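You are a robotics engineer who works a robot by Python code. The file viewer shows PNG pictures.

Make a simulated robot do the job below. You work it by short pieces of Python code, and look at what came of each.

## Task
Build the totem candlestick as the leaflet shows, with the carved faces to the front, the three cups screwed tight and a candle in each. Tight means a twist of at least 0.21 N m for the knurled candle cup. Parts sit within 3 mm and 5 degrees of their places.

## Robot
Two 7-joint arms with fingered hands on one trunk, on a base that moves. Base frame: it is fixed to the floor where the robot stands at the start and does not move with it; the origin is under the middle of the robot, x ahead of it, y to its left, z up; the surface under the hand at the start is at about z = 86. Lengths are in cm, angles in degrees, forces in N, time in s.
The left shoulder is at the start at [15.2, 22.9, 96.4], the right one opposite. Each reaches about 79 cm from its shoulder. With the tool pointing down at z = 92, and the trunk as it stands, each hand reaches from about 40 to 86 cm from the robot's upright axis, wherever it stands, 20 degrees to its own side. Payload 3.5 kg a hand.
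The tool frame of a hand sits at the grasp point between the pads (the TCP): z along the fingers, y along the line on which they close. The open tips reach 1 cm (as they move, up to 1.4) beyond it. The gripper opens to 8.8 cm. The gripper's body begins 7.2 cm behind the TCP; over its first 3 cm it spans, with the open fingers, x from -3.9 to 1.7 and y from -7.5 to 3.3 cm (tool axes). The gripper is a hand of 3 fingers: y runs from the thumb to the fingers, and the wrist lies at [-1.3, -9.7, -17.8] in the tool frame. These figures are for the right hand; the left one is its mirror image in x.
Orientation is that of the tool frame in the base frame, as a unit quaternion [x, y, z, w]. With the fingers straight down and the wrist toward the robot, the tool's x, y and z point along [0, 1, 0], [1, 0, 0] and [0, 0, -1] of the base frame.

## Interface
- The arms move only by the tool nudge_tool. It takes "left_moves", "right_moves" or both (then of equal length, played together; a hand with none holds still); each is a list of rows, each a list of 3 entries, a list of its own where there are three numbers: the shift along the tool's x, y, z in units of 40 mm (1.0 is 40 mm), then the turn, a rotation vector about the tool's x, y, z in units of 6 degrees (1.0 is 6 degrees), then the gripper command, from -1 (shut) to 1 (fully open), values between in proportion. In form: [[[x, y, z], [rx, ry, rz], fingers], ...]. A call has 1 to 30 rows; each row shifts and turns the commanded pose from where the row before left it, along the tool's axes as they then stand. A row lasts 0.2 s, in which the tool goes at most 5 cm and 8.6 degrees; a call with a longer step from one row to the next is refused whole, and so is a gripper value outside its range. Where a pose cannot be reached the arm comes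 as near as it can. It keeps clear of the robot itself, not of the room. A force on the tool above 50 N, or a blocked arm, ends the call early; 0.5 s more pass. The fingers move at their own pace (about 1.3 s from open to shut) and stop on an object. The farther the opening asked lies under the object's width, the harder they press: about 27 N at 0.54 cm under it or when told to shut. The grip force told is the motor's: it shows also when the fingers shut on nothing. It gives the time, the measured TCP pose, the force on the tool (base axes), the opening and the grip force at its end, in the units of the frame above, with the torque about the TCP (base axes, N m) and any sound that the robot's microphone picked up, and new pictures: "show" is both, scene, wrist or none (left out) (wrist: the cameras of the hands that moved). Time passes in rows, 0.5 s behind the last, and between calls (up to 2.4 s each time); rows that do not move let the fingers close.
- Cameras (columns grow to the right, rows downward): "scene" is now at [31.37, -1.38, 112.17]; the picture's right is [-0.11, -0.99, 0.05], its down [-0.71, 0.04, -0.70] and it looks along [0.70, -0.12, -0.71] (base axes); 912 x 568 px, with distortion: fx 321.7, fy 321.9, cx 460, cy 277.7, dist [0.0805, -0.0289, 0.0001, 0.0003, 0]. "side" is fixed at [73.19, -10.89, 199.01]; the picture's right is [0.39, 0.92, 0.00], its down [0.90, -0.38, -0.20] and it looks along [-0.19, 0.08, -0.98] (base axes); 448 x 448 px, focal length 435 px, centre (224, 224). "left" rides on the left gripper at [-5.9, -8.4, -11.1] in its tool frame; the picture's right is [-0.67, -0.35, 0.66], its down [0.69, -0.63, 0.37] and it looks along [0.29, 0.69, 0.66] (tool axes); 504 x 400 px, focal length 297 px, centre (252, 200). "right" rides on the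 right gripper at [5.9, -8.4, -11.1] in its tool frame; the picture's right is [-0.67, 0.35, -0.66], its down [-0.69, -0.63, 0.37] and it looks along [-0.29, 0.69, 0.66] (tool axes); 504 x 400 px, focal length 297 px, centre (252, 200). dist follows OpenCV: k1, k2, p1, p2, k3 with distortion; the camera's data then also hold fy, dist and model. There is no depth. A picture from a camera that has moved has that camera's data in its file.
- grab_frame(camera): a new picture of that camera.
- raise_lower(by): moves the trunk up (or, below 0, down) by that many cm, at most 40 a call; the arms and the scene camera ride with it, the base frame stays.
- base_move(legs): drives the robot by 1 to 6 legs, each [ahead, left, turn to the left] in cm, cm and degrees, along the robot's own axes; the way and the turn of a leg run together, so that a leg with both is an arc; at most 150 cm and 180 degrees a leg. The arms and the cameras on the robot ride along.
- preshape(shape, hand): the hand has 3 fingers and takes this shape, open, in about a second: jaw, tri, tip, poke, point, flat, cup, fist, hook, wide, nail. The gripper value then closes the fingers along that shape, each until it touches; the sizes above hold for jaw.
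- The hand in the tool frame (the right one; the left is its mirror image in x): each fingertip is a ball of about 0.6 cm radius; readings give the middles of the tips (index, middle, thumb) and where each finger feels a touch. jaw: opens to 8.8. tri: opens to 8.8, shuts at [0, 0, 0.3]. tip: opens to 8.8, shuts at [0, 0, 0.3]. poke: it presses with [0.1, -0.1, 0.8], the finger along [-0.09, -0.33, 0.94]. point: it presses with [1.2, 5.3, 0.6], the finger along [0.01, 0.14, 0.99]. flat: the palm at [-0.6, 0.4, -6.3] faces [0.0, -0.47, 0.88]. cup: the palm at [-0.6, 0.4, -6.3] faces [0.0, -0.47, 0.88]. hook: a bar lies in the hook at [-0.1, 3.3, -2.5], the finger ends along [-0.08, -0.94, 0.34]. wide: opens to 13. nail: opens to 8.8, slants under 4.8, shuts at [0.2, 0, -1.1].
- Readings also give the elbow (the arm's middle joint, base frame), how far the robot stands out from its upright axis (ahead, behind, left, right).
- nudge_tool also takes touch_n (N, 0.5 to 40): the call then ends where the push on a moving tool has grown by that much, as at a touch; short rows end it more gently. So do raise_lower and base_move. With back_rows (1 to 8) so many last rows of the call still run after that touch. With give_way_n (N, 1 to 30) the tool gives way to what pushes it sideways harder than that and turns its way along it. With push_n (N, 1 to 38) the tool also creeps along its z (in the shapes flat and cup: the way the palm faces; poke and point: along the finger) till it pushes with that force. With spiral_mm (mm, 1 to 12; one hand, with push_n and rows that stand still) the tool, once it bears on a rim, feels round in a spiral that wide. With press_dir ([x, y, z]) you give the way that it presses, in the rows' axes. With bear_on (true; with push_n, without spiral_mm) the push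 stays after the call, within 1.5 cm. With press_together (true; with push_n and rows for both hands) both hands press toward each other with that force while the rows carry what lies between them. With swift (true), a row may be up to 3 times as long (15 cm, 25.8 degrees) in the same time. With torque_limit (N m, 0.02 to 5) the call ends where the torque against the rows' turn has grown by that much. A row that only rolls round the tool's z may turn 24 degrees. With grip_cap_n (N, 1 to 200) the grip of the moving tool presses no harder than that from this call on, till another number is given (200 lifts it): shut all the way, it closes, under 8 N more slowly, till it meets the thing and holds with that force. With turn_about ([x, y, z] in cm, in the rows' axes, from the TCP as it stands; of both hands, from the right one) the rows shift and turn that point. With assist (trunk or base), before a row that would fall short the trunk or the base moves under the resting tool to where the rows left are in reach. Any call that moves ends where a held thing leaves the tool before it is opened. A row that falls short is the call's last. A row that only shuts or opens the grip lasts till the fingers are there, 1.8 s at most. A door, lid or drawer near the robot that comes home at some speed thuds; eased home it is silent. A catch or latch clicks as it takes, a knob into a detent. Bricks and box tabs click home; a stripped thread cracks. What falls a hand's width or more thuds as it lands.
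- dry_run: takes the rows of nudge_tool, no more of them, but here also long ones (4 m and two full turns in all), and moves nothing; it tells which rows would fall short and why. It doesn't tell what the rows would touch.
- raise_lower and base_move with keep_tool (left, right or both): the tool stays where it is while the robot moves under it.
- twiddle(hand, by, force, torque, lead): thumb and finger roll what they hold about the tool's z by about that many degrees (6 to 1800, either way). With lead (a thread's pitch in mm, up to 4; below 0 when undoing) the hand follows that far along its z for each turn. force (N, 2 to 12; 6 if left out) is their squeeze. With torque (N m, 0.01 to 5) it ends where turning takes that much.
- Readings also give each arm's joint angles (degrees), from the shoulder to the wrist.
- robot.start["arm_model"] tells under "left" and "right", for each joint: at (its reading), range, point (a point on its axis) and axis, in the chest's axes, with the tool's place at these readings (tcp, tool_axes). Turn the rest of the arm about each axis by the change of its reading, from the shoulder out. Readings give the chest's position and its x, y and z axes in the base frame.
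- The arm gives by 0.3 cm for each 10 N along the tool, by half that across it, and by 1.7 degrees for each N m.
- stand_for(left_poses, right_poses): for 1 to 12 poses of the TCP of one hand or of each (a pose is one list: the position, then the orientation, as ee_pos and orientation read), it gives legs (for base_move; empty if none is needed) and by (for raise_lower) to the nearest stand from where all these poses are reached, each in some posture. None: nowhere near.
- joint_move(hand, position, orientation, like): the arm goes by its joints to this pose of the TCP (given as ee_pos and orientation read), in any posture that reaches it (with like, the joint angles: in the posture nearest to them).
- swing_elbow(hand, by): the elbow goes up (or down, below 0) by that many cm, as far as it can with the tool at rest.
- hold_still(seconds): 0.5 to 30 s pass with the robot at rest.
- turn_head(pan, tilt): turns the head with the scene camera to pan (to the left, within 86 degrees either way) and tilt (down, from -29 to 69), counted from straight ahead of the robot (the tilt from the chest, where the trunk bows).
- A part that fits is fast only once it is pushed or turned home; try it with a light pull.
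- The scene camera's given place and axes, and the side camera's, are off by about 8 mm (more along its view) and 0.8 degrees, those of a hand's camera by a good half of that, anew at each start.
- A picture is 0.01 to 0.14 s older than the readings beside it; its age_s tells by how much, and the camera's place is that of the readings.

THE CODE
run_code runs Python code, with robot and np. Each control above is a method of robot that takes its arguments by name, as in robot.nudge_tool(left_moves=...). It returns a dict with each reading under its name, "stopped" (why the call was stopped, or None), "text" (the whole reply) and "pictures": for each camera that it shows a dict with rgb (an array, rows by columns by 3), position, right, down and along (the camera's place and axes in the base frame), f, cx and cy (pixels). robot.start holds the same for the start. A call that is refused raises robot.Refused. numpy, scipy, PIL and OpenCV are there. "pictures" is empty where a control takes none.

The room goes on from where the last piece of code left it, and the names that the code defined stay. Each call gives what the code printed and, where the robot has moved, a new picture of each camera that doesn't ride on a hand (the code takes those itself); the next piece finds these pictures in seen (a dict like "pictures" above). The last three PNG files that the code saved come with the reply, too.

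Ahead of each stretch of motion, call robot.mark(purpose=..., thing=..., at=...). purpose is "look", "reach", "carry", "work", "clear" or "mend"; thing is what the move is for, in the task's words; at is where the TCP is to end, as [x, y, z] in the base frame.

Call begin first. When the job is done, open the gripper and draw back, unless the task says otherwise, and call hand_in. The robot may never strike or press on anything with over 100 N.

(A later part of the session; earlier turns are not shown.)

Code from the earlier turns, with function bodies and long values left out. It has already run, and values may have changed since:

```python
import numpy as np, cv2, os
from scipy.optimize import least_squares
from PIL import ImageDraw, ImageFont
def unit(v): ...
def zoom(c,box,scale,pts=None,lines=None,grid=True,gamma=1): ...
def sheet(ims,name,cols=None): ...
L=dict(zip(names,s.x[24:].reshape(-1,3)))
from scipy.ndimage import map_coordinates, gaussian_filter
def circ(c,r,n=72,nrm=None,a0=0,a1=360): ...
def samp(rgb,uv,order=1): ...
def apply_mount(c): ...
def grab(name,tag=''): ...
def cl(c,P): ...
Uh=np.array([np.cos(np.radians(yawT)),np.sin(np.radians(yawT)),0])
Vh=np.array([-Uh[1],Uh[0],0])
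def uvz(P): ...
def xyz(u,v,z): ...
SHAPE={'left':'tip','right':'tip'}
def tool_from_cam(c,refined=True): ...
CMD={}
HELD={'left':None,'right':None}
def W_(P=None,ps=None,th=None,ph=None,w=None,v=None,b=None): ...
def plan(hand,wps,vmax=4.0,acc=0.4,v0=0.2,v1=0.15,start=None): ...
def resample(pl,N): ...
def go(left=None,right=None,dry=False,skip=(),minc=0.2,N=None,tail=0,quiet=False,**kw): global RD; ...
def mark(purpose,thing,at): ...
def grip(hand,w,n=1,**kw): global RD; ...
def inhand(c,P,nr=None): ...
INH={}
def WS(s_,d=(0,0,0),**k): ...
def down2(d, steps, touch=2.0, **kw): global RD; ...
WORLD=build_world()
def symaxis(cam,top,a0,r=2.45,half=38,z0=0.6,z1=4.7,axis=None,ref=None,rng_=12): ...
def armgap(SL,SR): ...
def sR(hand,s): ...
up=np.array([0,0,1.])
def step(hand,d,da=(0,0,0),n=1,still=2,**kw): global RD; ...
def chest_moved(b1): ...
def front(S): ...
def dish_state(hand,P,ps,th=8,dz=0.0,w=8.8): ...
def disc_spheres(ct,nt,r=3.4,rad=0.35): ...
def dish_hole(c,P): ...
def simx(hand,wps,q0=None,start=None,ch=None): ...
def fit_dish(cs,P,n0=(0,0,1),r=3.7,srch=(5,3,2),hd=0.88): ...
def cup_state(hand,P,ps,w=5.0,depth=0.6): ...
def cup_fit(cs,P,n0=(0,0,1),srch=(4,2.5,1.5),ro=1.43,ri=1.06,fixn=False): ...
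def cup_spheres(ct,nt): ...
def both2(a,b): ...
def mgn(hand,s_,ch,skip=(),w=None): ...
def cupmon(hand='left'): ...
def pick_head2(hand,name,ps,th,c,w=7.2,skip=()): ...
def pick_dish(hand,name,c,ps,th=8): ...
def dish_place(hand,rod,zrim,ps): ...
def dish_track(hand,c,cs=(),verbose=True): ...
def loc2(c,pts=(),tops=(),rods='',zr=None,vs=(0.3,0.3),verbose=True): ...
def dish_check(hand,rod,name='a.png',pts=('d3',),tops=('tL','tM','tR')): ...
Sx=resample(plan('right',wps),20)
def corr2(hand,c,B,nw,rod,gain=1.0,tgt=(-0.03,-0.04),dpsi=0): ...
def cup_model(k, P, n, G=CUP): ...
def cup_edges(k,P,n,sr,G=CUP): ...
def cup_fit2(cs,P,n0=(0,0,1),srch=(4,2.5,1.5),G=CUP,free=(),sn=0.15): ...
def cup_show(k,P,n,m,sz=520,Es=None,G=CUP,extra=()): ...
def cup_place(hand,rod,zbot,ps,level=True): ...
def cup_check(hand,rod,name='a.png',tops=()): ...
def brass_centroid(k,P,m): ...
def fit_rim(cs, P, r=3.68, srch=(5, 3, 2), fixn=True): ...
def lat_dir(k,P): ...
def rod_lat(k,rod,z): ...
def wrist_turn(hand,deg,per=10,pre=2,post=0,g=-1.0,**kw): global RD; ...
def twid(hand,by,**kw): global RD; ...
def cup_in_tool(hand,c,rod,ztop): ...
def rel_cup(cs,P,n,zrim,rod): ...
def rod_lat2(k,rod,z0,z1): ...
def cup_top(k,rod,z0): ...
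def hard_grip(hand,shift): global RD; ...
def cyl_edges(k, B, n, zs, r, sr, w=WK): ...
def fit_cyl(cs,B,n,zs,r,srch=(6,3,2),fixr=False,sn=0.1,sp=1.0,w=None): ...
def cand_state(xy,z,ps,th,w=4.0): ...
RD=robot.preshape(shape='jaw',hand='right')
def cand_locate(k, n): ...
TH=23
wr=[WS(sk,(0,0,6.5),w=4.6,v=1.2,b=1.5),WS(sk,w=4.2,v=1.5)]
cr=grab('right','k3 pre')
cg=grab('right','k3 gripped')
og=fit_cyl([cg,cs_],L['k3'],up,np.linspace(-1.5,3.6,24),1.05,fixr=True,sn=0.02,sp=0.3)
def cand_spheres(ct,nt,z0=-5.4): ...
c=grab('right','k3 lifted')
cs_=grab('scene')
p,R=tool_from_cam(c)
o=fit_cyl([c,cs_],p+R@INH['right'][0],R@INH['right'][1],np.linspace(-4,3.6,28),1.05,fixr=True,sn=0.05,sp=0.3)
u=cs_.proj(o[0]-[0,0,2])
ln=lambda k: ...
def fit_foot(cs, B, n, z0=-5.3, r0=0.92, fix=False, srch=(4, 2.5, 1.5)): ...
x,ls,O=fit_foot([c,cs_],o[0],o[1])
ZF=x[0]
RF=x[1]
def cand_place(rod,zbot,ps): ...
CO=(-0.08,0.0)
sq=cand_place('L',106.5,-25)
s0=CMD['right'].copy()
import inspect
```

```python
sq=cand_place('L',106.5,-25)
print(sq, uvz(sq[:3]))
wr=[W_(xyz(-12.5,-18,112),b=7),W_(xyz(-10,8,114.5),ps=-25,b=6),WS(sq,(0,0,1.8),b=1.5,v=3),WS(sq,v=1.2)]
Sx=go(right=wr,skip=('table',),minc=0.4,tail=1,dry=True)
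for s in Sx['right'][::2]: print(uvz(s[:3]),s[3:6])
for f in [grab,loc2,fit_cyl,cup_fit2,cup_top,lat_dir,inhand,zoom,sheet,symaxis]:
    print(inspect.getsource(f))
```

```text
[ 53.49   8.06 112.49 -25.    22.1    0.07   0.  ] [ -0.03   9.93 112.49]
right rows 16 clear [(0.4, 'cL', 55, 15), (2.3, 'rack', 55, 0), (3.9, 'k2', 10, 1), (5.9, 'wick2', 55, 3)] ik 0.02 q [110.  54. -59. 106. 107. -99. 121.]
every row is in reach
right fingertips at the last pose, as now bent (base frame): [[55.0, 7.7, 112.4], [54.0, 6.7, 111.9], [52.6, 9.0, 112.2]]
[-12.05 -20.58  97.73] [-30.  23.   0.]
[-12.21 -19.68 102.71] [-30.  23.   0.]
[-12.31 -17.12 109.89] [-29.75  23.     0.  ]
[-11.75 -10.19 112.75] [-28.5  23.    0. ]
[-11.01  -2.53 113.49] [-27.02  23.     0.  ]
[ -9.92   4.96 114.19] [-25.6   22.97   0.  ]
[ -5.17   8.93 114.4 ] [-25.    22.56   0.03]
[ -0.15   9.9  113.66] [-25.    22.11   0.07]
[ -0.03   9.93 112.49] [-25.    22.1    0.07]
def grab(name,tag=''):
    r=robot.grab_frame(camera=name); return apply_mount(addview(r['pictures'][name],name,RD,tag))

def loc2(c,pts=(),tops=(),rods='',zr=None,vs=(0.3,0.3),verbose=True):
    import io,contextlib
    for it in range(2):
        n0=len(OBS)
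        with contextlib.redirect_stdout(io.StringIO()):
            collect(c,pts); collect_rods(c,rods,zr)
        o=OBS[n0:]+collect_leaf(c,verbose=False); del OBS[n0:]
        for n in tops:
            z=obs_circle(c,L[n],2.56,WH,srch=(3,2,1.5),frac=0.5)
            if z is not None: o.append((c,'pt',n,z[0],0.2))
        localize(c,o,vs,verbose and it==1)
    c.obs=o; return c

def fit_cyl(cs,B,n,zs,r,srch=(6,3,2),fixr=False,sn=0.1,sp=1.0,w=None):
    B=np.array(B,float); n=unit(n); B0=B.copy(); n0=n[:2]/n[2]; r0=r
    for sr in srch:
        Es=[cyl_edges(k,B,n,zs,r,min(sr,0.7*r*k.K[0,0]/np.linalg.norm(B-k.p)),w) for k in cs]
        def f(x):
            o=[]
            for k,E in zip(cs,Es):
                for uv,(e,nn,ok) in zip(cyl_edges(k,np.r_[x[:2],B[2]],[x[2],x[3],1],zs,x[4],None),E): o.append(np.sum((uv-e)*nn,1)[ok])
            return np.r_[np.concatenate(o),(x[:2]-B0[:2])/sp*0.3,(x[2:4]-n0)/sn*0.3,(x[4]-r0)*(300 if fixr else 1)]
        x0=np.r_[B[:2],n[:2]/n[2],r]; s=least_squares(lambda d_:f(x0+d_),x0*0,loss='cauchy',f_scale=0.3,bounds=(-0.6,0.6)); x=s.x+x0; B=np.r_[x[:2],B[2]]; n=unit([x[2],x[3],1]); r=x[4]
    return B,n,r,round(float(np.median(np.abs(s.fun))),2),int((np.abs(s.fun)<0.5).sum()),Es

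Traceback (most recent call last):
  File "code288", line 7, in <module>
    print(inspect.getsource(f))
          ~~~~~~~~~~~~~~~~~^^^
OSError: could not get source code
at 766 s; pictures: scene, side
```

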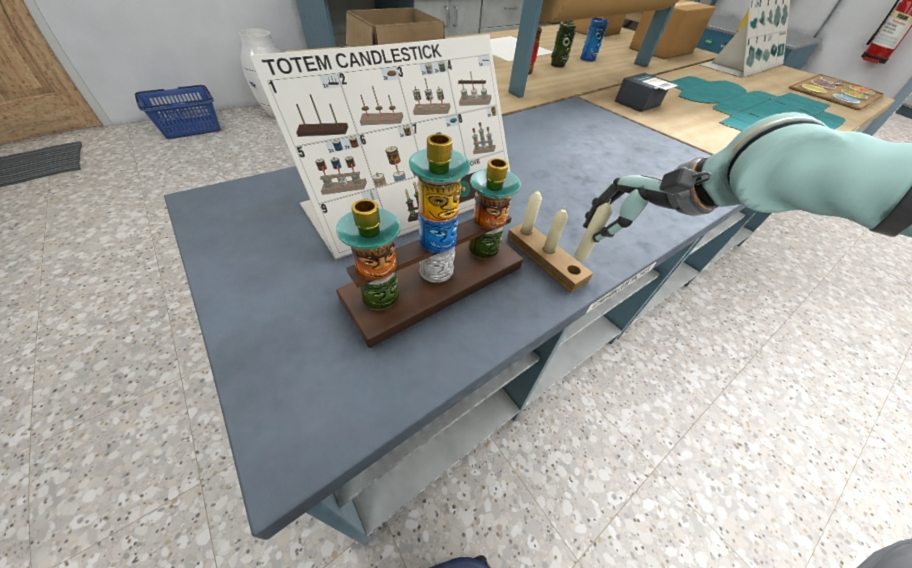

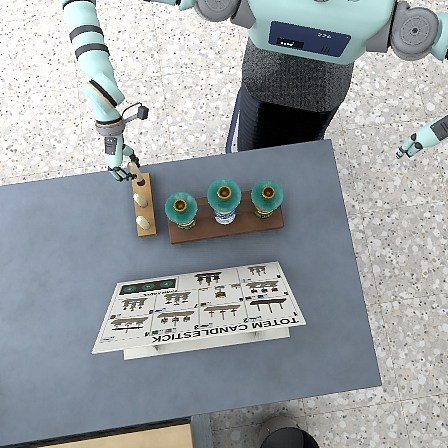

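```python
mark('carry','candle',sq[:3])
go(right=wr,skip=('table',),minc=0.3,tail=1)
cw=grab('right'); cs_=grab('scene')
from PIL import Image
Image.fromarray(cw.rgb).resize((1008,800),Image.LANCZOS).save('w.png')
```

```text
right rows 16 clear [(0.4, 'cL', 55, 15), (2.3, 'rack', 55, 0), (3.9, 'k2', 10, 1), (5.9, 'wick2', 55, 3)] ik 0.02 q [110.  54. -59. 106. 107. -99. 121.]
right t 769.9 uvz [  0.08   9.72 112.61] ang [-25.38  22.13  -0.36] w 1.22 gf 8.5 dev [ 0.05 -0.23  0.12 -0.38  0.03 -0.43] F [0.7, -0.4, -0.1] T [-0.01, -0.01, -0.04] q [111.5, 55.5, -60.2, 107.2, 107.0, -97.8, 121.5]
   right_touch : [[0.56, 0.88, 0.38], [-0.68, 0.77, 0.53], [0.08, -1.19, 0.31]]
   right joints allow a turn about the tool's z of : [70.0, -130.0]
at 770 s; pictures: scene, side, w.png
```

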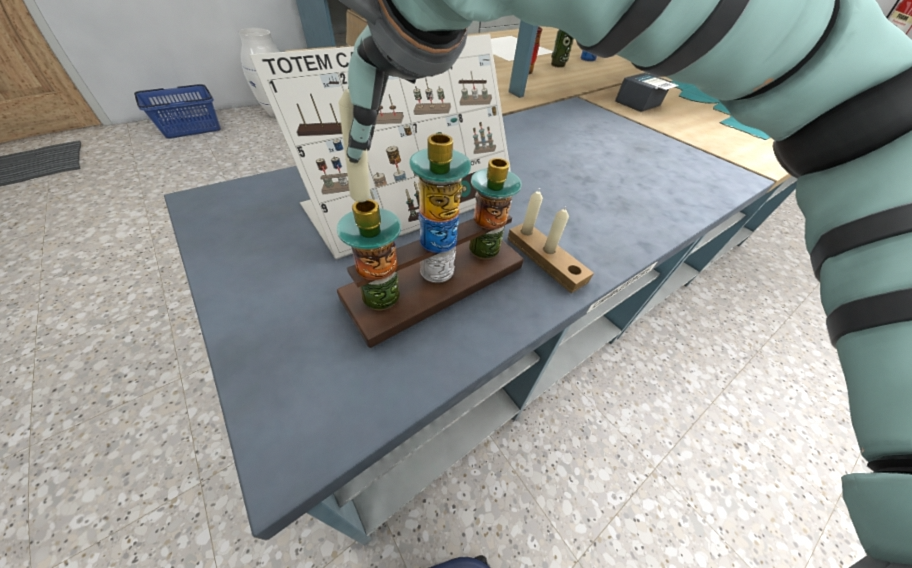

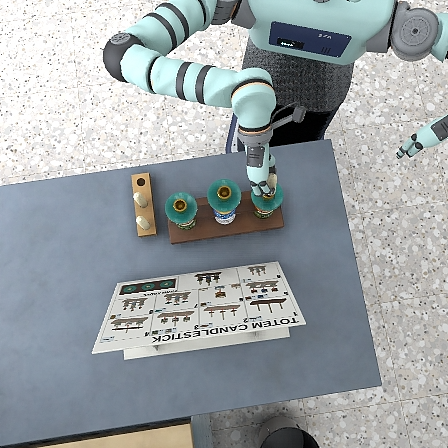

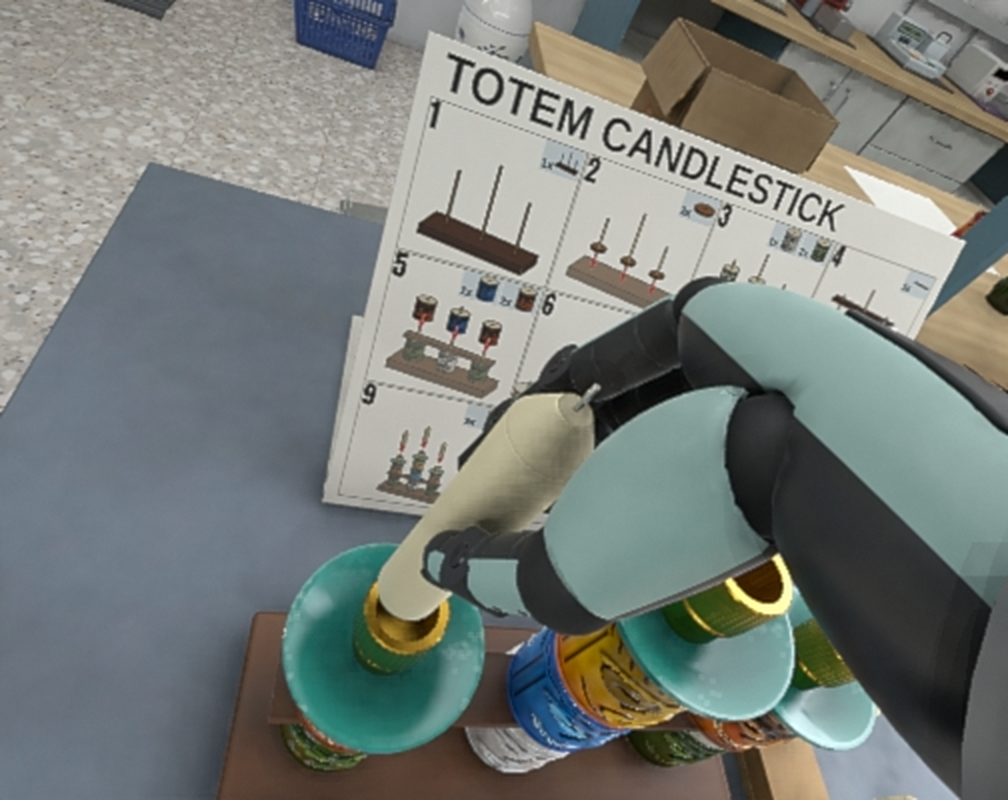

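```python
loc2(cw); loc2(cs_)
ct,nt=INH['right']; p_,R_=tool_from_cam(cw); B0=p_+R_@ct; n0=R_@nt
print('pred ref',uvz(B0),'foot',uvz(B0+ZF*n0),'n',n0@Uh,n0@Vh)
def ringp(P,n,r,N=60):
    n=unit(n); e1=unit(np.cross(n,[1,0,0.])); e2=np.cross(n,e1); a=np.linspace(0,2*np.pi,N); return P+r*(np.outer(np.cos(a),e1)+np.outer(np.sin(a),e2))
PC=np.r_[(L['rodL']+CO[0]*Uh+CO[1]*Vh)[:2],105.6]
ims=[]
for k,sc,hw in((cw,7,55),(cs_,10,38)):
    c0=k.proj(PC+[0,0,1.2]); c0=np.ravel(c0)
    ls=[k.proj(ringp(PC,[0,0,1],1.06)),k.proj(ringp(PC,[0,0,1],1.43)),k.proj(ringp(B0+ZF*n0,n0,1.05))]
    ims.append(zoom(k,(c0[0]-hw,c0[1]-hw,c0[0]+hw,c0[1]+hw),sc,lines=ls))
    ims.append(zoom(k,(c0[0]-hw,c0[1]-hw,c0[0]+hw,c0[1]+hw),sc))
sheet(ims,'z.png',2)
```

```text
right  dv [-0.02 -0.02 -0.1  -0.11  0.06 -0.09] n 10 rms 0.17
scene  dv [-0.06  0.04  0.   -0.    0.02 -0.05] n 25 rms 0.15
pred ref [  0.08   9.83 111.8 ] foot [  0.1    9.82 106.59] n -0.005343367507157559 0.0027547137645024737
at 770 s; pictures: z.png
```

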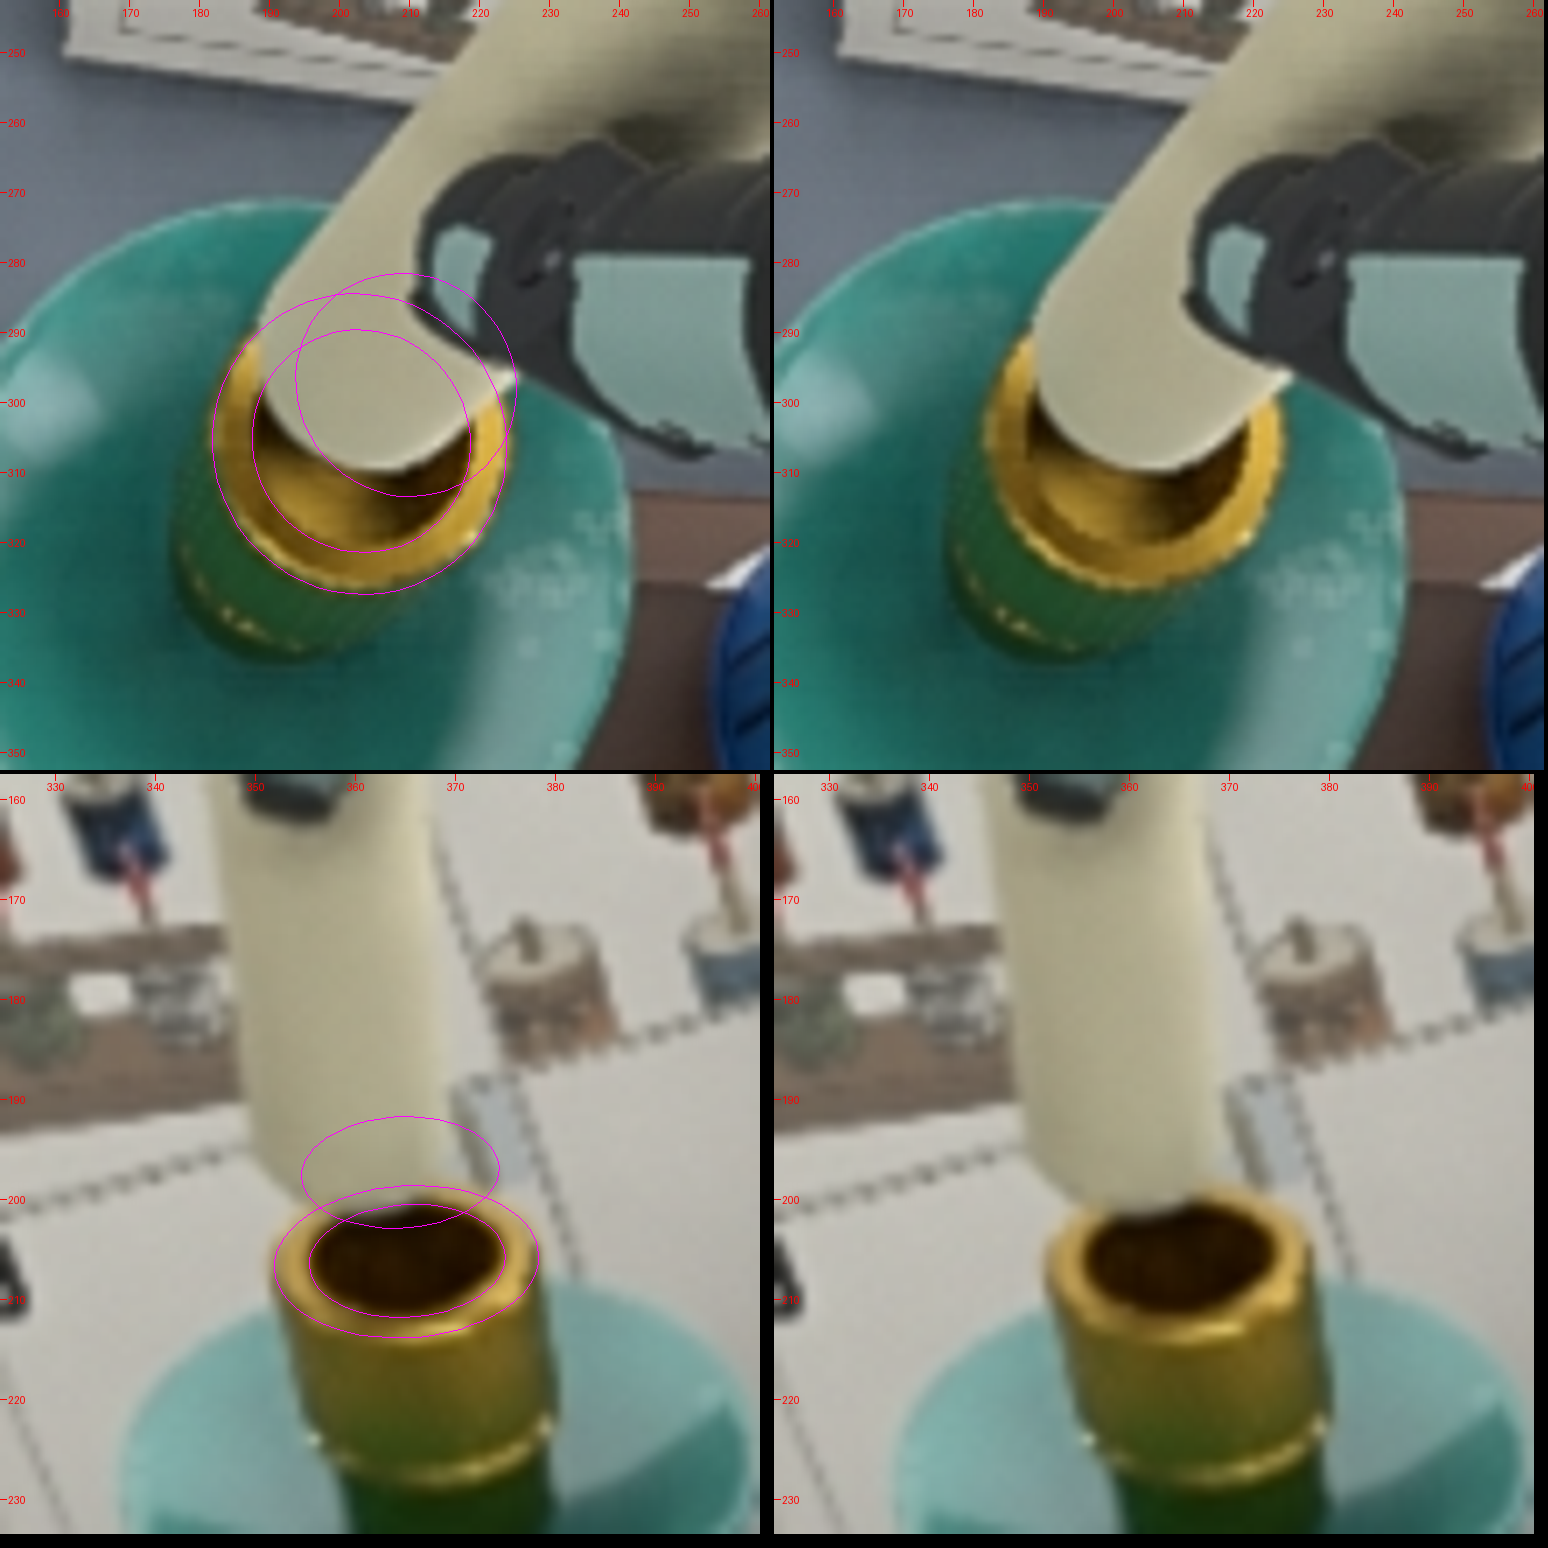

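```python
print('cam uvz',uvz(cw.p),uvz(cs_.p))
def cand_fit(cs,B,n,r=1.05,zf=ZF,srch=(7,4,2.5,1.5),zs=None,sn=0.1,free_r=False,ex=None):
    # sides + near arc of the foot, all views together; x = B.xy, slope, foot z, r
    B=np.array(B,float); n=unit(n); x=np.r_[B[:2],n[:2]/n[2],zf,r]; x00=x.copy()
    def model(k,x):
        n_=unit([x[2],x[3],1]); B_=np.r_[x[:2],B[2]]; v=k.p-B_; vr=v-n_*(v@n_); D=np.linalg.norm(vr); e1=vr/D; e2=np.cross(n_,e1); a=np.arccos(x[5]/D); out=[]
        for sg in(1,-1):
            z=zs[k.name][0 if sg==1 else 1]
            out.append((B_+np.outer(z,n_)+x[5]*(np.cos(a)*e1+sg*np.sin(a)*e2),np.tile(sg*e2,(len(z),1))))
        aa=np.linspace(-a+0.15,a-0.15,21); rad=np.outer(np.cos(aa),e1)+np.outer(np.sin(aa),e2)
        out.append((B_+n_*x[4]+x[5]*rad,rad*0.7-n_*0.7))
        res=[]
        for X,d in out:
            uv=k.proj(X); nn=k.proj(X+0.01*d)-uv; t=np.gradient(uv,axis=0); t/=np.linalg.norm(t,axis=1,keepdims=True); nn-=t*np.sum(nn*t,1,keepdims=True); nn/=np.linalg.norm(nn,axis=1,keepdims=True); res.append((uv,nn))
        return np.concatenate([r_[0] for r_ in res]),np.concatenate([r_[1] for r_ in res])
    for sr in srch:
        Es=[]
        for k in cs:
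            uv,nn=model(k,x); s_r=sr*(0.7 if k.name=='scene' else 1); s=np.arange(-s_r-1,s_r+1.01,0.125)
            I=gaussian_filter(samp(k.rgb,uv[:,None,:]+s[None,:,None]*nn[:,None,:]),(0,4,0),mode='nearest'); g=np.linalg.norm(np.gradient(I,0.125,axis=1),axis=2); g[:,:8]=0; g[:,-8:]=0; j=g.argmax(1)
            Es.append((uv+s[j][:,None]*nn,nn,(g.max(1)>4)&(j>8)&(j<len(s)-9)))
        f=lambda d:np.r_[np.concatenate([np.sum((model(k,x+d)[0]-e)*nn,1)[ok] for k,(e,nn,ok) in zip(cs,Es)]),((x+d)-x00)*np.array([.3,.3,.3/sn,.3/sn,1,1 if free_r else 300])]
        s_=least_squares(f,x*0,loss='cauchy',f_scale=0.3); x=x+s_.x
    return np.r_[x[:2],B[2]],unit([x[2],x[3],1]),x[4],x[5],round(float(np.median(np.abs(s_.fun))),2),Es,[model(k,x)[0] for k in cs]
ZS={'right':(np.linspace(-4.9,3.8,24),np.linspace(-4.9,3.8,24)),'scene':(np.linspace(-4.9,3.8,24),np.linspace(-4.9,3.8,24))}
n1=unit(n0+np.array([*(-0.06*Vh[:2]),0]))
B1,n1,zf1,r1,md,Es,ms=cand_fit([cw,cs_],B0+0.15*Vh,n1,zs=ZS)
print(uvz(B1),'n',n1@Uh,n1@Vh,zf1,r1,md,'foot',uvz(B1+zf1*n1))
def showfit(cs,Es,ms,name='z.png'):
    ims=[]
    for k,E,m in zip(cs,Es,ms):
        lo=m.min(0)-15; hi=m.max(0)+15; sc=900/max(hi-lo); im=zoom(k,(lo[0],lo[1],hi[0],hi[1]),sc); d=ImageDraw.Draw(im)
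        for p in m: X,Y=(p+0.5-lo.astype(int))*sc; d.ellipse([X-2,Y-2,X+2,Y+2],fill=(255,0,255))
        for p in E[0][E[2]]: X,Y=(p+0.5-lo.astype(int))*sc; d.ellipse([X-2,Y-2,X+2,Y+2],fill=(0,0,255))
        ims.append(im)
    sheet(ims,name)
showfit([cw,cs_],Es,ms)
```

```text
cam uvz [ -7.15  14.53 125.24] [-30.19  20.6  128.11]
[  0.2    9.83 111.8 ] n -0.005709836727301028 -0.086652184825699 -4.9975314788619185 1.0501454150475404 0.21 foot [  0.23  10.26 106.83]
at 770 s; pictures: z.png
```

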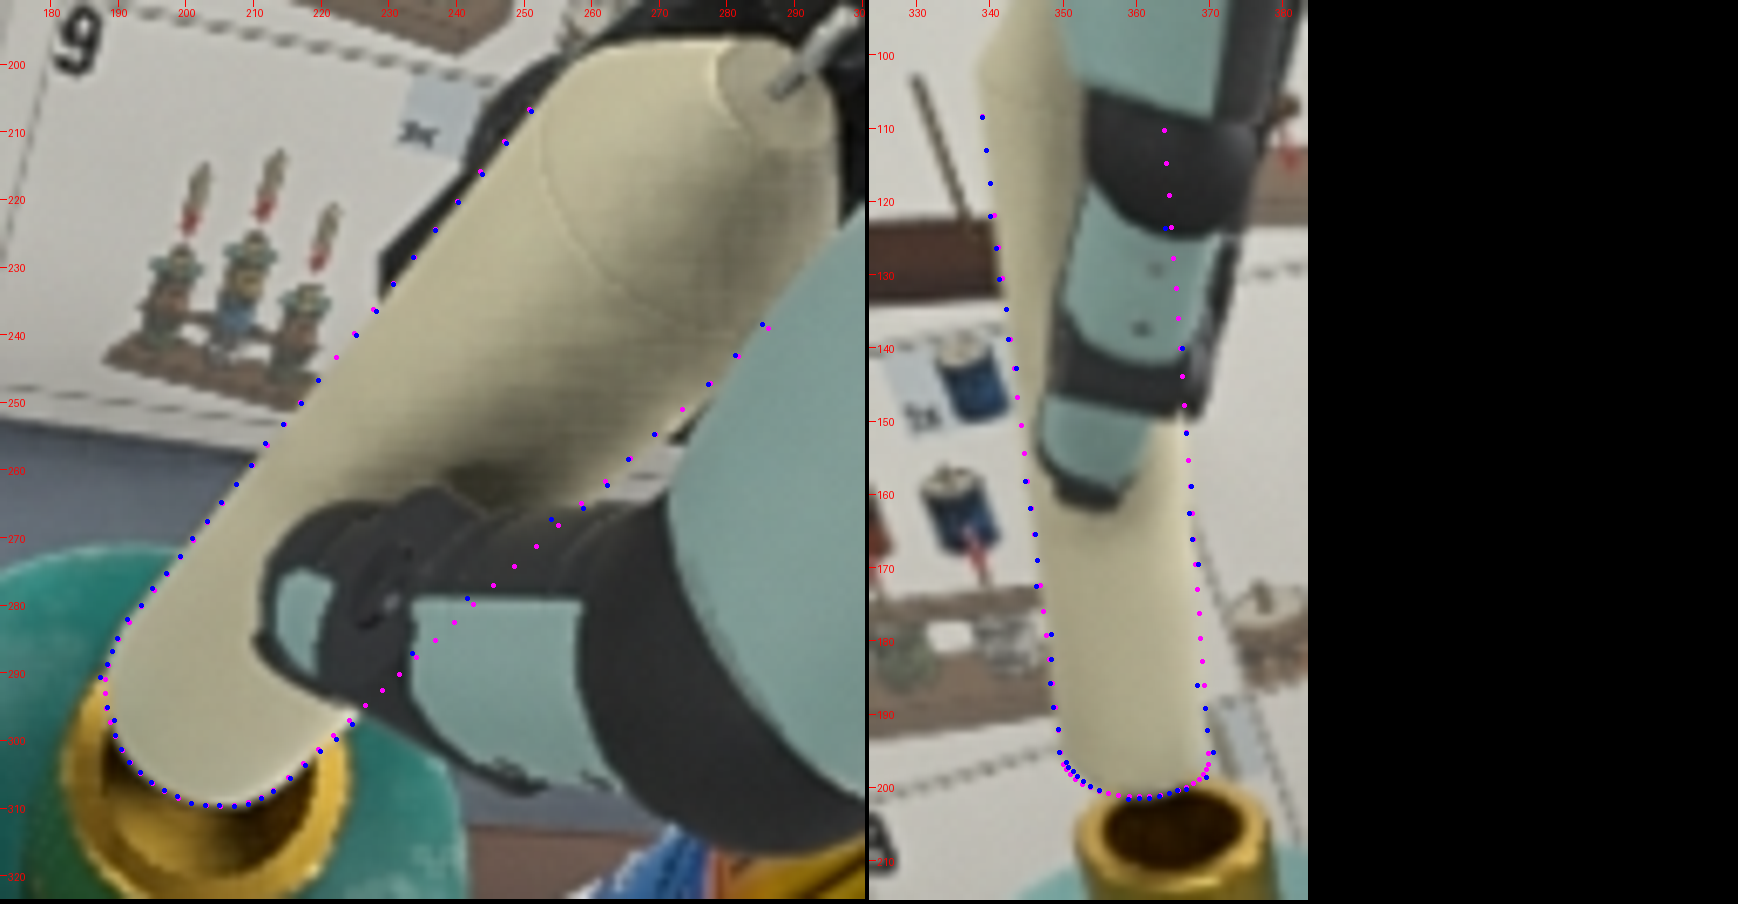

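```python
o=cup_fit2([cw,cs_],PC,(0,0,1),sn=0.01)
print(len(o),uvz(o[0]),o[1]@Uh,o[1]@Vh,o[2:4])
for k in(cw,cs_):
    o1=cup_fit2([k],PC,(0,0,1),sn=0.01); print(k.name,uvz(o1[0]))
B1,n1,zf1,r1,md,Es,ms=cand_fit([cw,cs_],B1,n1,zf=zf1,zs=ZS,free_r=True,srch=(2.5,1.5))
print(uvz(B1),'n',n1@Uh,n1@Vh,zf1,r1,md,'foot',uvz(B1+zf1*n1))
for rr in(1.0,1.025,1.05):
    b,n_,z_,r_,md,_,_=cand_fit([cw,cs_],B1,n1,r=rr,zf=zf1,zs=ZS,srch=(2.5,1.5)); print(rr,uvz(b),'n',n_@Uh,n_@Vh,z_,md,'foot',uvz(b+z_*n_), inhand(cw,b,n_))
print(RD['right_fingertips'],RD['right_touch'])
print(uvz(p_),R_.T@Uh,R_.T@Vh,R_.T@np.array([0,0,1.]))
```

```text
6 [ -0.04   9.99 105.62] -0.005659399767000824 0.03035627176078067 (0.27, 130)
right [ -0.15  10.07 106.03]
scene [  0.59   9.77 105.14]
[  0.15   9.84 111.8 ] n -0.0198414990728178 -0.08105606856104541 -4.99086790965761 1.070800792288331 0.14 foot [  0.25  10.24 106.83]
1.0 [  0.14   9.84 111.8 ] n -0.022154321831606115 -0.08004032018192557 -4.991792849526202 0.14 foot [  0.25  10.24 106.83] (array([-0.23, -0.02,  0.74]), array([ 0.3 ,  0.02, -0.95]))
1.025 [  0.15   9.84 111.8 ] n -0.0194142585751383 -0.08132120459852053 -4.992478323371371 0.15 foot [  0.25  10.24 106.83] (array([-0.23, -0.01,  0.74]), array([ 0.3 ,  0.02, -0.95]))
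1.05 [  0.19   9.83 111.8 ] n -0.00891096392905003 -0.08558048385760444 -5.001107450206319 0.22 foot [  0.24  10.26 106.82] (array([-0.22,  0.02,  0.75]), array([ 0.3 ,  0.03, -0.95]))
[[0.58, 1.18, 0.29], [-0.93, 1.17, 0.47], [0.13, -1.54, 0.33]] [[0.56, 0.88, 0.38], [-0.68, 0.77, 0.53], [0.08, -1.19, 0.31]]
[  0.13   9.77 112.58] [0.4  0.9  0.17] [ 0.84 -0.43  0.34] [ 0.38  0.   -0.93]
at 770 s; pictures: none, as the robot has not moved
```

```python
FT=B1+zf1*n1; ZF=-5.0; INH['right']=inhand(cw,B1,n1)
d=corr2('right',cw,FT,n1,'L',tgt=(-0.04,0.0))
mark('carry','candle',CMD['right'][:3]+d[:3]+[0,0,-0.7])
step('right',d[:3]+[0,0,-0.7],d[3:],n=3,still=1)
def cand_look(rod,ztop,show=True,sn=0.1):
    global cw,cs_,B1,n1,zf1,FT,CP
    cw=grab('right'); cs_=grab('scene'); loc2(cw); loc2(cs_)
    ct,nt=INH['right']; p_,R_=tool_from_cam(cw); B0=p_+R_@ct; n0=R_@nt
    B1,n1,zf1,r1,md,Es,ms=cand_fit([cw,cs_],B0,n0,r=1.06,zf=ZF,zs=ZS,srch=(5,3,2,1.5),sn=sn); FT=B1+zf1*n1
    print('pred foot',uvz(B0+ZF*n0),'| foot',uvz(FT),'n uv %.3f %.3f'%(n1@Uh,n1@Vh),'zf %.2f md %.2f'%(zf1,md),'inhand',inhand(cw,B1,n1))
    PC=np.r_[(L['rod'+rod]+CO[0]*Uh+CO[1]*Vh)[:2],ztop]; o=cup_fit2([cw,cs_],PC,(0,0,1),sn=0.003); CP=o[0]
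    print('cup',uvz(CP),o[2:4],'foot-cup',np.round(uvz(FT)-uvz(CP),2),'lat',[round(float((FT-CP)@lat_dir(k,CP)),2) for k in(cw,cs_)])
    ims=[]
    for k,sc,hw in((cw,7,55),(cs_,10,38)):
        c0=np.ravel(k.proj(CP+[0,0,0.8])); ls=[k.proj(ringp(CP,[0,0,1],1.06)),k.proj(ringp(FT,n1,1.06))]
        ims.append(zoom(k,(c0[0]-hw,c0[1]-hw,c0[0]+hw,c0[1]+hw),sc,lines=ls))
    sheet(ims,'z.png',2)
    if show: showfit([cw,cs_],Es,ms,'f.png')
cand_look('L',105.6)
```

```text
corr uv -0.18734153855113958 0.22015271951084442 [ 0.02  0.06 -4.68 -0.97]
t 771.5 None F uvz [-0.85  0.1  -0.1 ] uvz [ -0.05  10.15 111.72] [-25.34  17.2   -1.  ] w 1.26
right  dv [ 0.    0.01  0.07 -0.02  0.03  0.04] n 9 rms 0.13
scene  dv [-0.06  0.04 -0.    0.    0.04 -0.04] n 25 rms 0.15
pred foot [  0.03  10.06 105.99] | foot [ -0.07  10.02 106.13] n uv -0.017 0.035 zf -4.87 md 0.20 inhand (array([-0.21, -0.25,  0.75]), array([ 0.32, -0.01, -0.95]))
cup [ -0.06   9.99 105.63] (0.41, 107) foot-cup [-0.01  0.03  0.5 ] lat [0.02, 0.02]
at 771 s; pictures: scene, side, z.png, f.png
```

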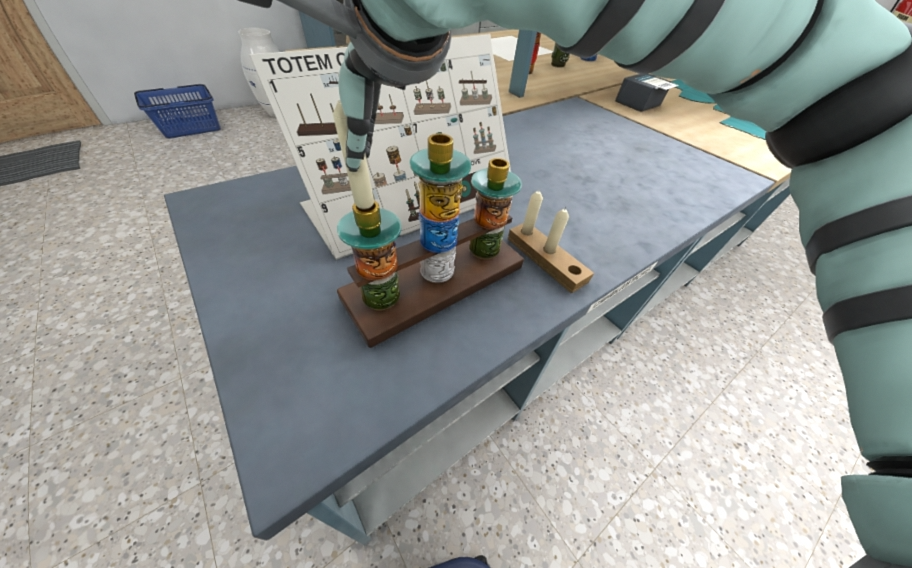

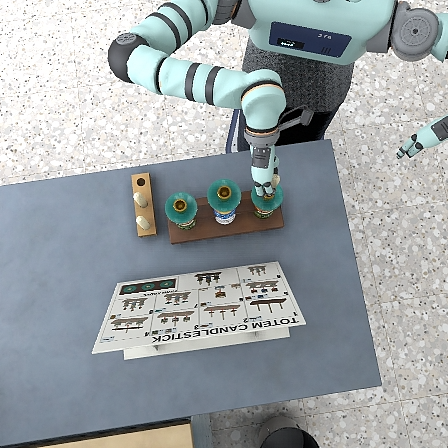

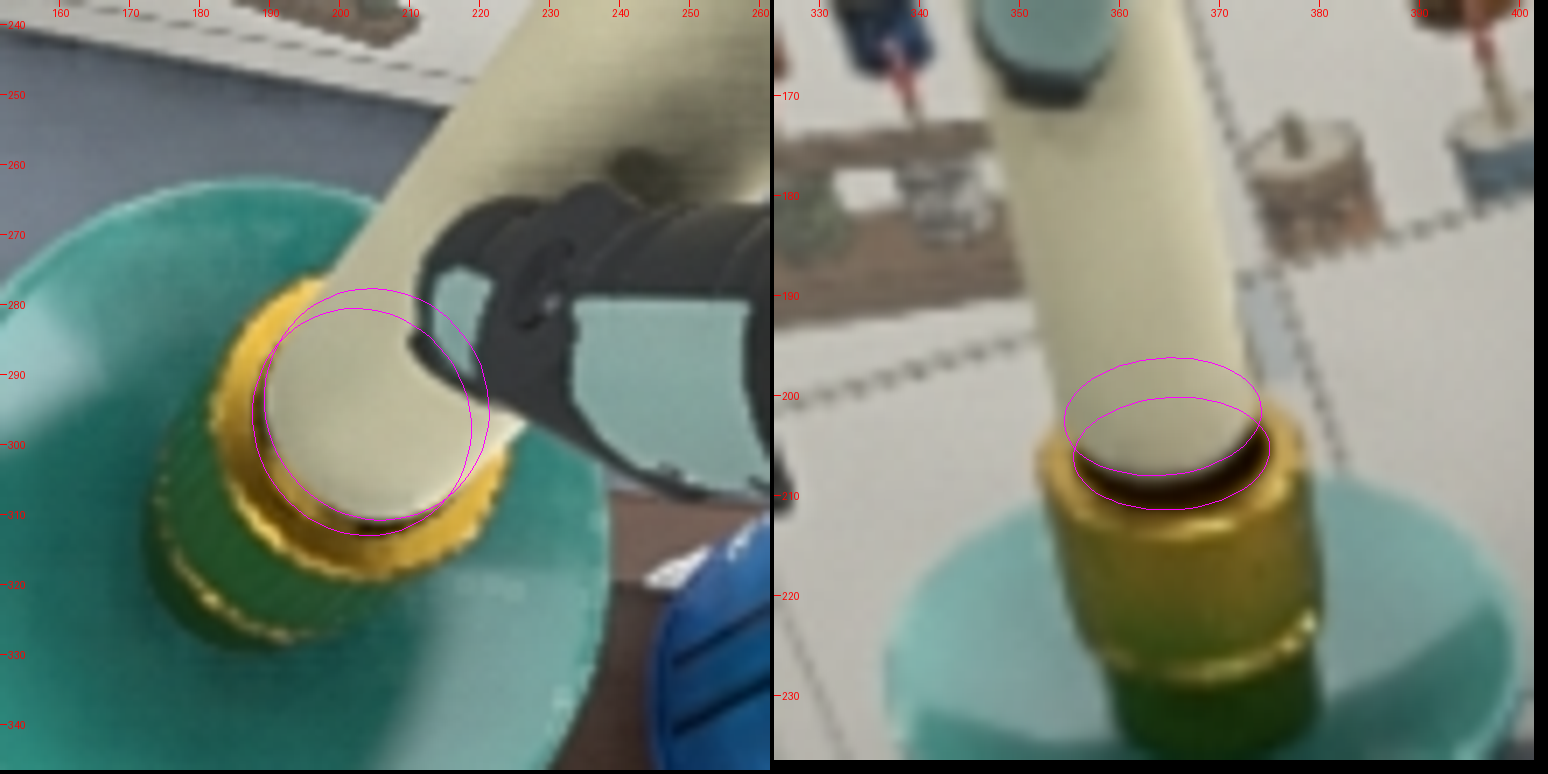

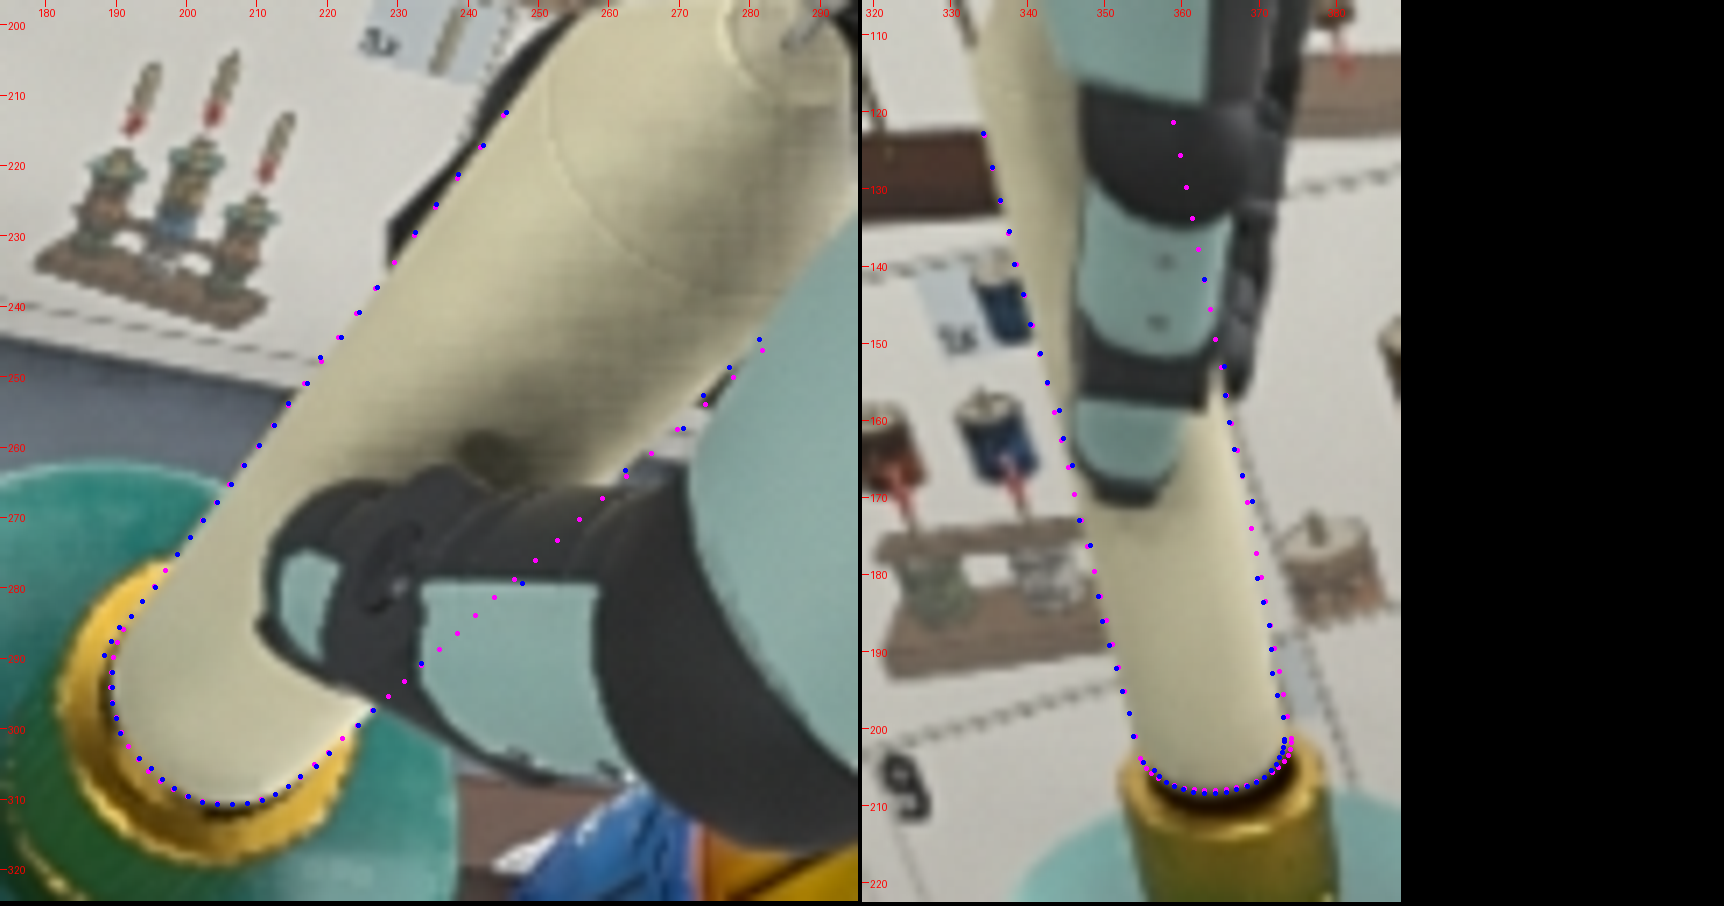

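```python
mark('carry','candle',CMD['right'][:3]+[0,0,-2.5])
z0=uvz(np.array(RD['right_ee_pos']))[2]
down2({'right':(0,0,-2.8)},[0.3,0.25,0.25,0.4,0.4,0.4,0.3,0.25,0.25],touch=3.0)
print('went',z0-RD['right_ee_pos'][2])
cw=grab('right'); cs_=grab('scene')
sheet([zoom(cw,(150,180,310,340),5),zoom(cs_,(315,110,415,260),5.3)],'z.png')
```

```text
t 773.8 stop: stopped in row 9 (right hand): the force on the tool changed by as much as was asked; the commanded pose now lies on the row's line, as far along as the tool got
right z 109.5 dev [ 0.25 -0.22  0.   -0.42 -0.26 -0.2 ] F [-0.9, -0.1, -0.4] T [-0.02, 0.01, 0.0] w 1.3 gf 9.2
   right_touch : [[0.52, 0.86, 0.31], [-0.74, 0.78, 0.5], [-0.05, -1.12, 0.28]]
went 2.219999999999999
at 774 s; pictures: scene, side, z.png
```

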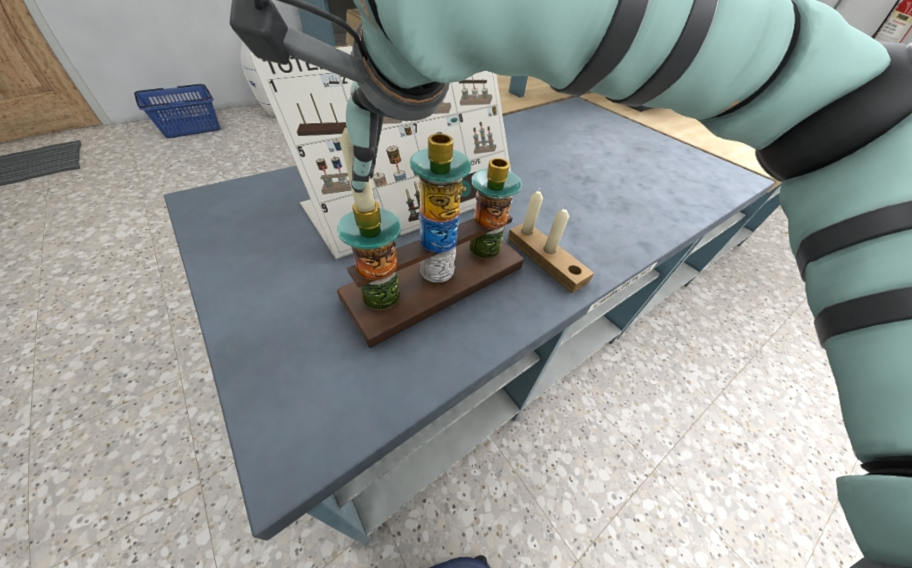

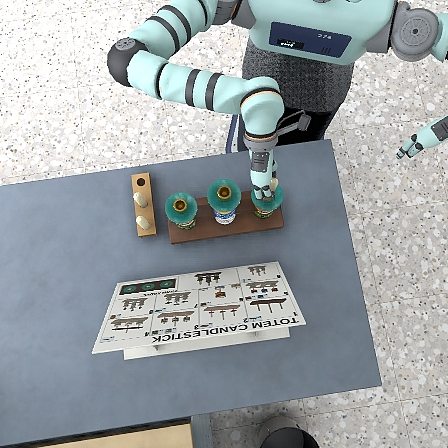

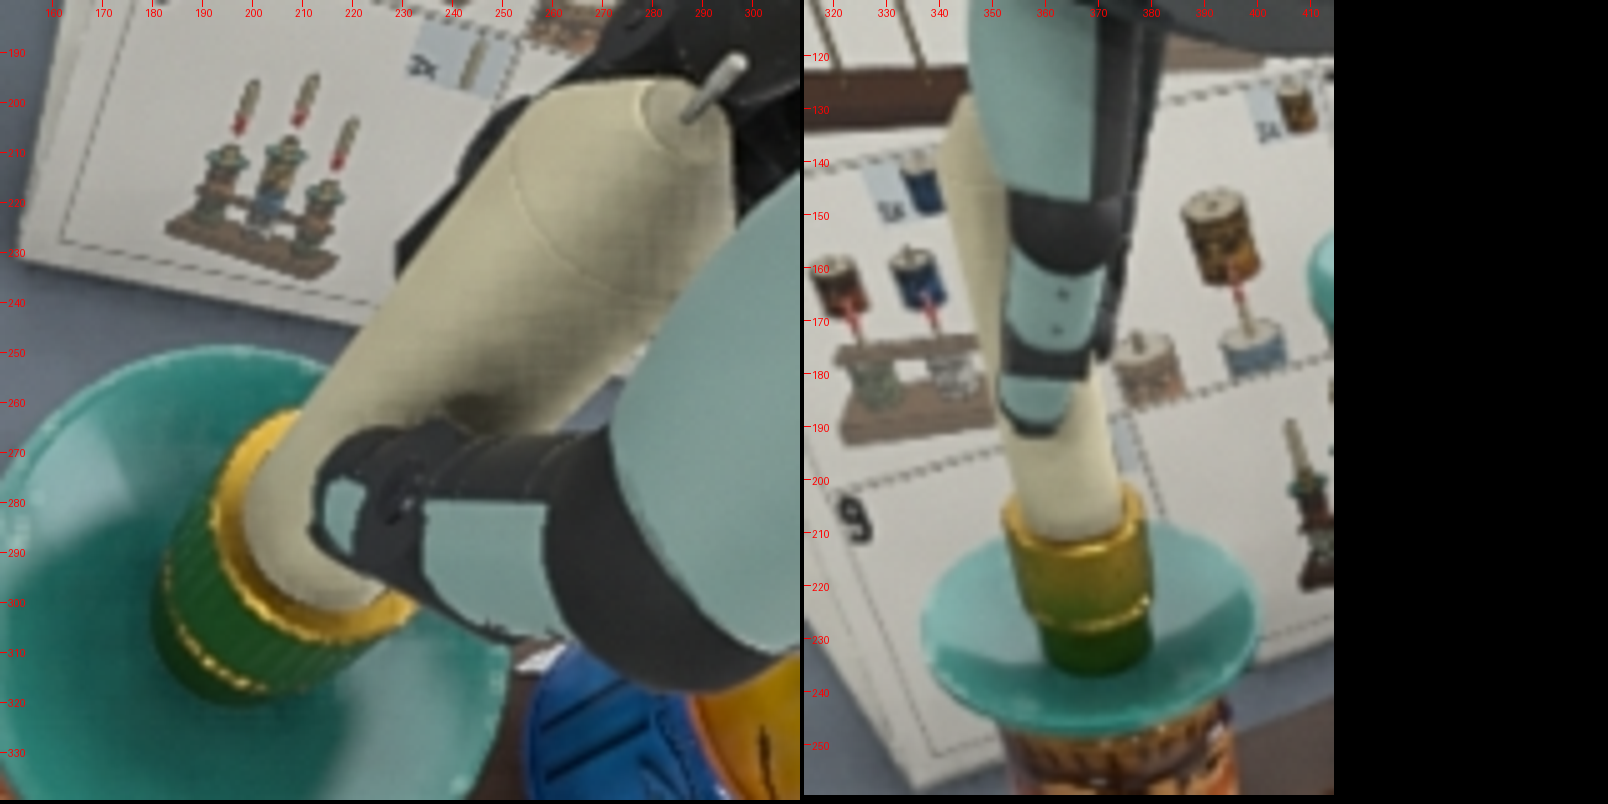

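```python
mark('work','candle',CMD['right'][:3]+[0,0,-0.2])
step('right',np.array([0,0,-0.25]),n=2,still=2)
print('went',z0-RD['right_ee_pos'][2],RD['text'][-700:])
cw=grab('right'); cs_=grab('scene')
sheet([zoom(cw,(150,180,310,340),5),zoom(cs_,(315,110,415,260),5.3)],'z.png')
```

```text
t 774.8 None F uvz [ 0.4  -0.94  3.43] uvz [  0.03   9.92 109.46] [-25.46  17.27  -1.14] w 1.3
went 2.260000000000005 : [0.02, -0.04, 0.04]
right_gripper_width: 1.3
right_gripper_force: 8.7
right_shape: jaw
right_fingertips: [[0.58, 1.18, 0.29], [-0.93, 1.17, 0.47], [0.05, -1.51, 0.25]]
right_touch: [[0.47, 0.88, 0.34], [-0.62, 0.81, 0.49], [0.02, -1.1, 0.11]]
right_joint angles: [111.3, 53.7, -64.0, 109.3, 104.4, -99.7, 123.6]
right_elbow: [21.0, -10.0, 120.09]
right joints allow a turn about the tool's z of: [70.0, -140.0]
trunk travel left (down, up): [-17.2, 28.2]
robot x, y, heading: [11.86, 39.32, -35.1]
stands out: [56.7, 24.8, 58.8, 41.2]
chest position: [14.85, 37.73, 109.17]
chest axes: [[0.8013, -0.5594, -0.2122], [0.5722, 0.8201, -0.0009], [0.1745, -0.1207, 0.9772]]
head pan, tilt: [-15.9, 35.9]
at 775 s; pictures: scene, side, z.png
```

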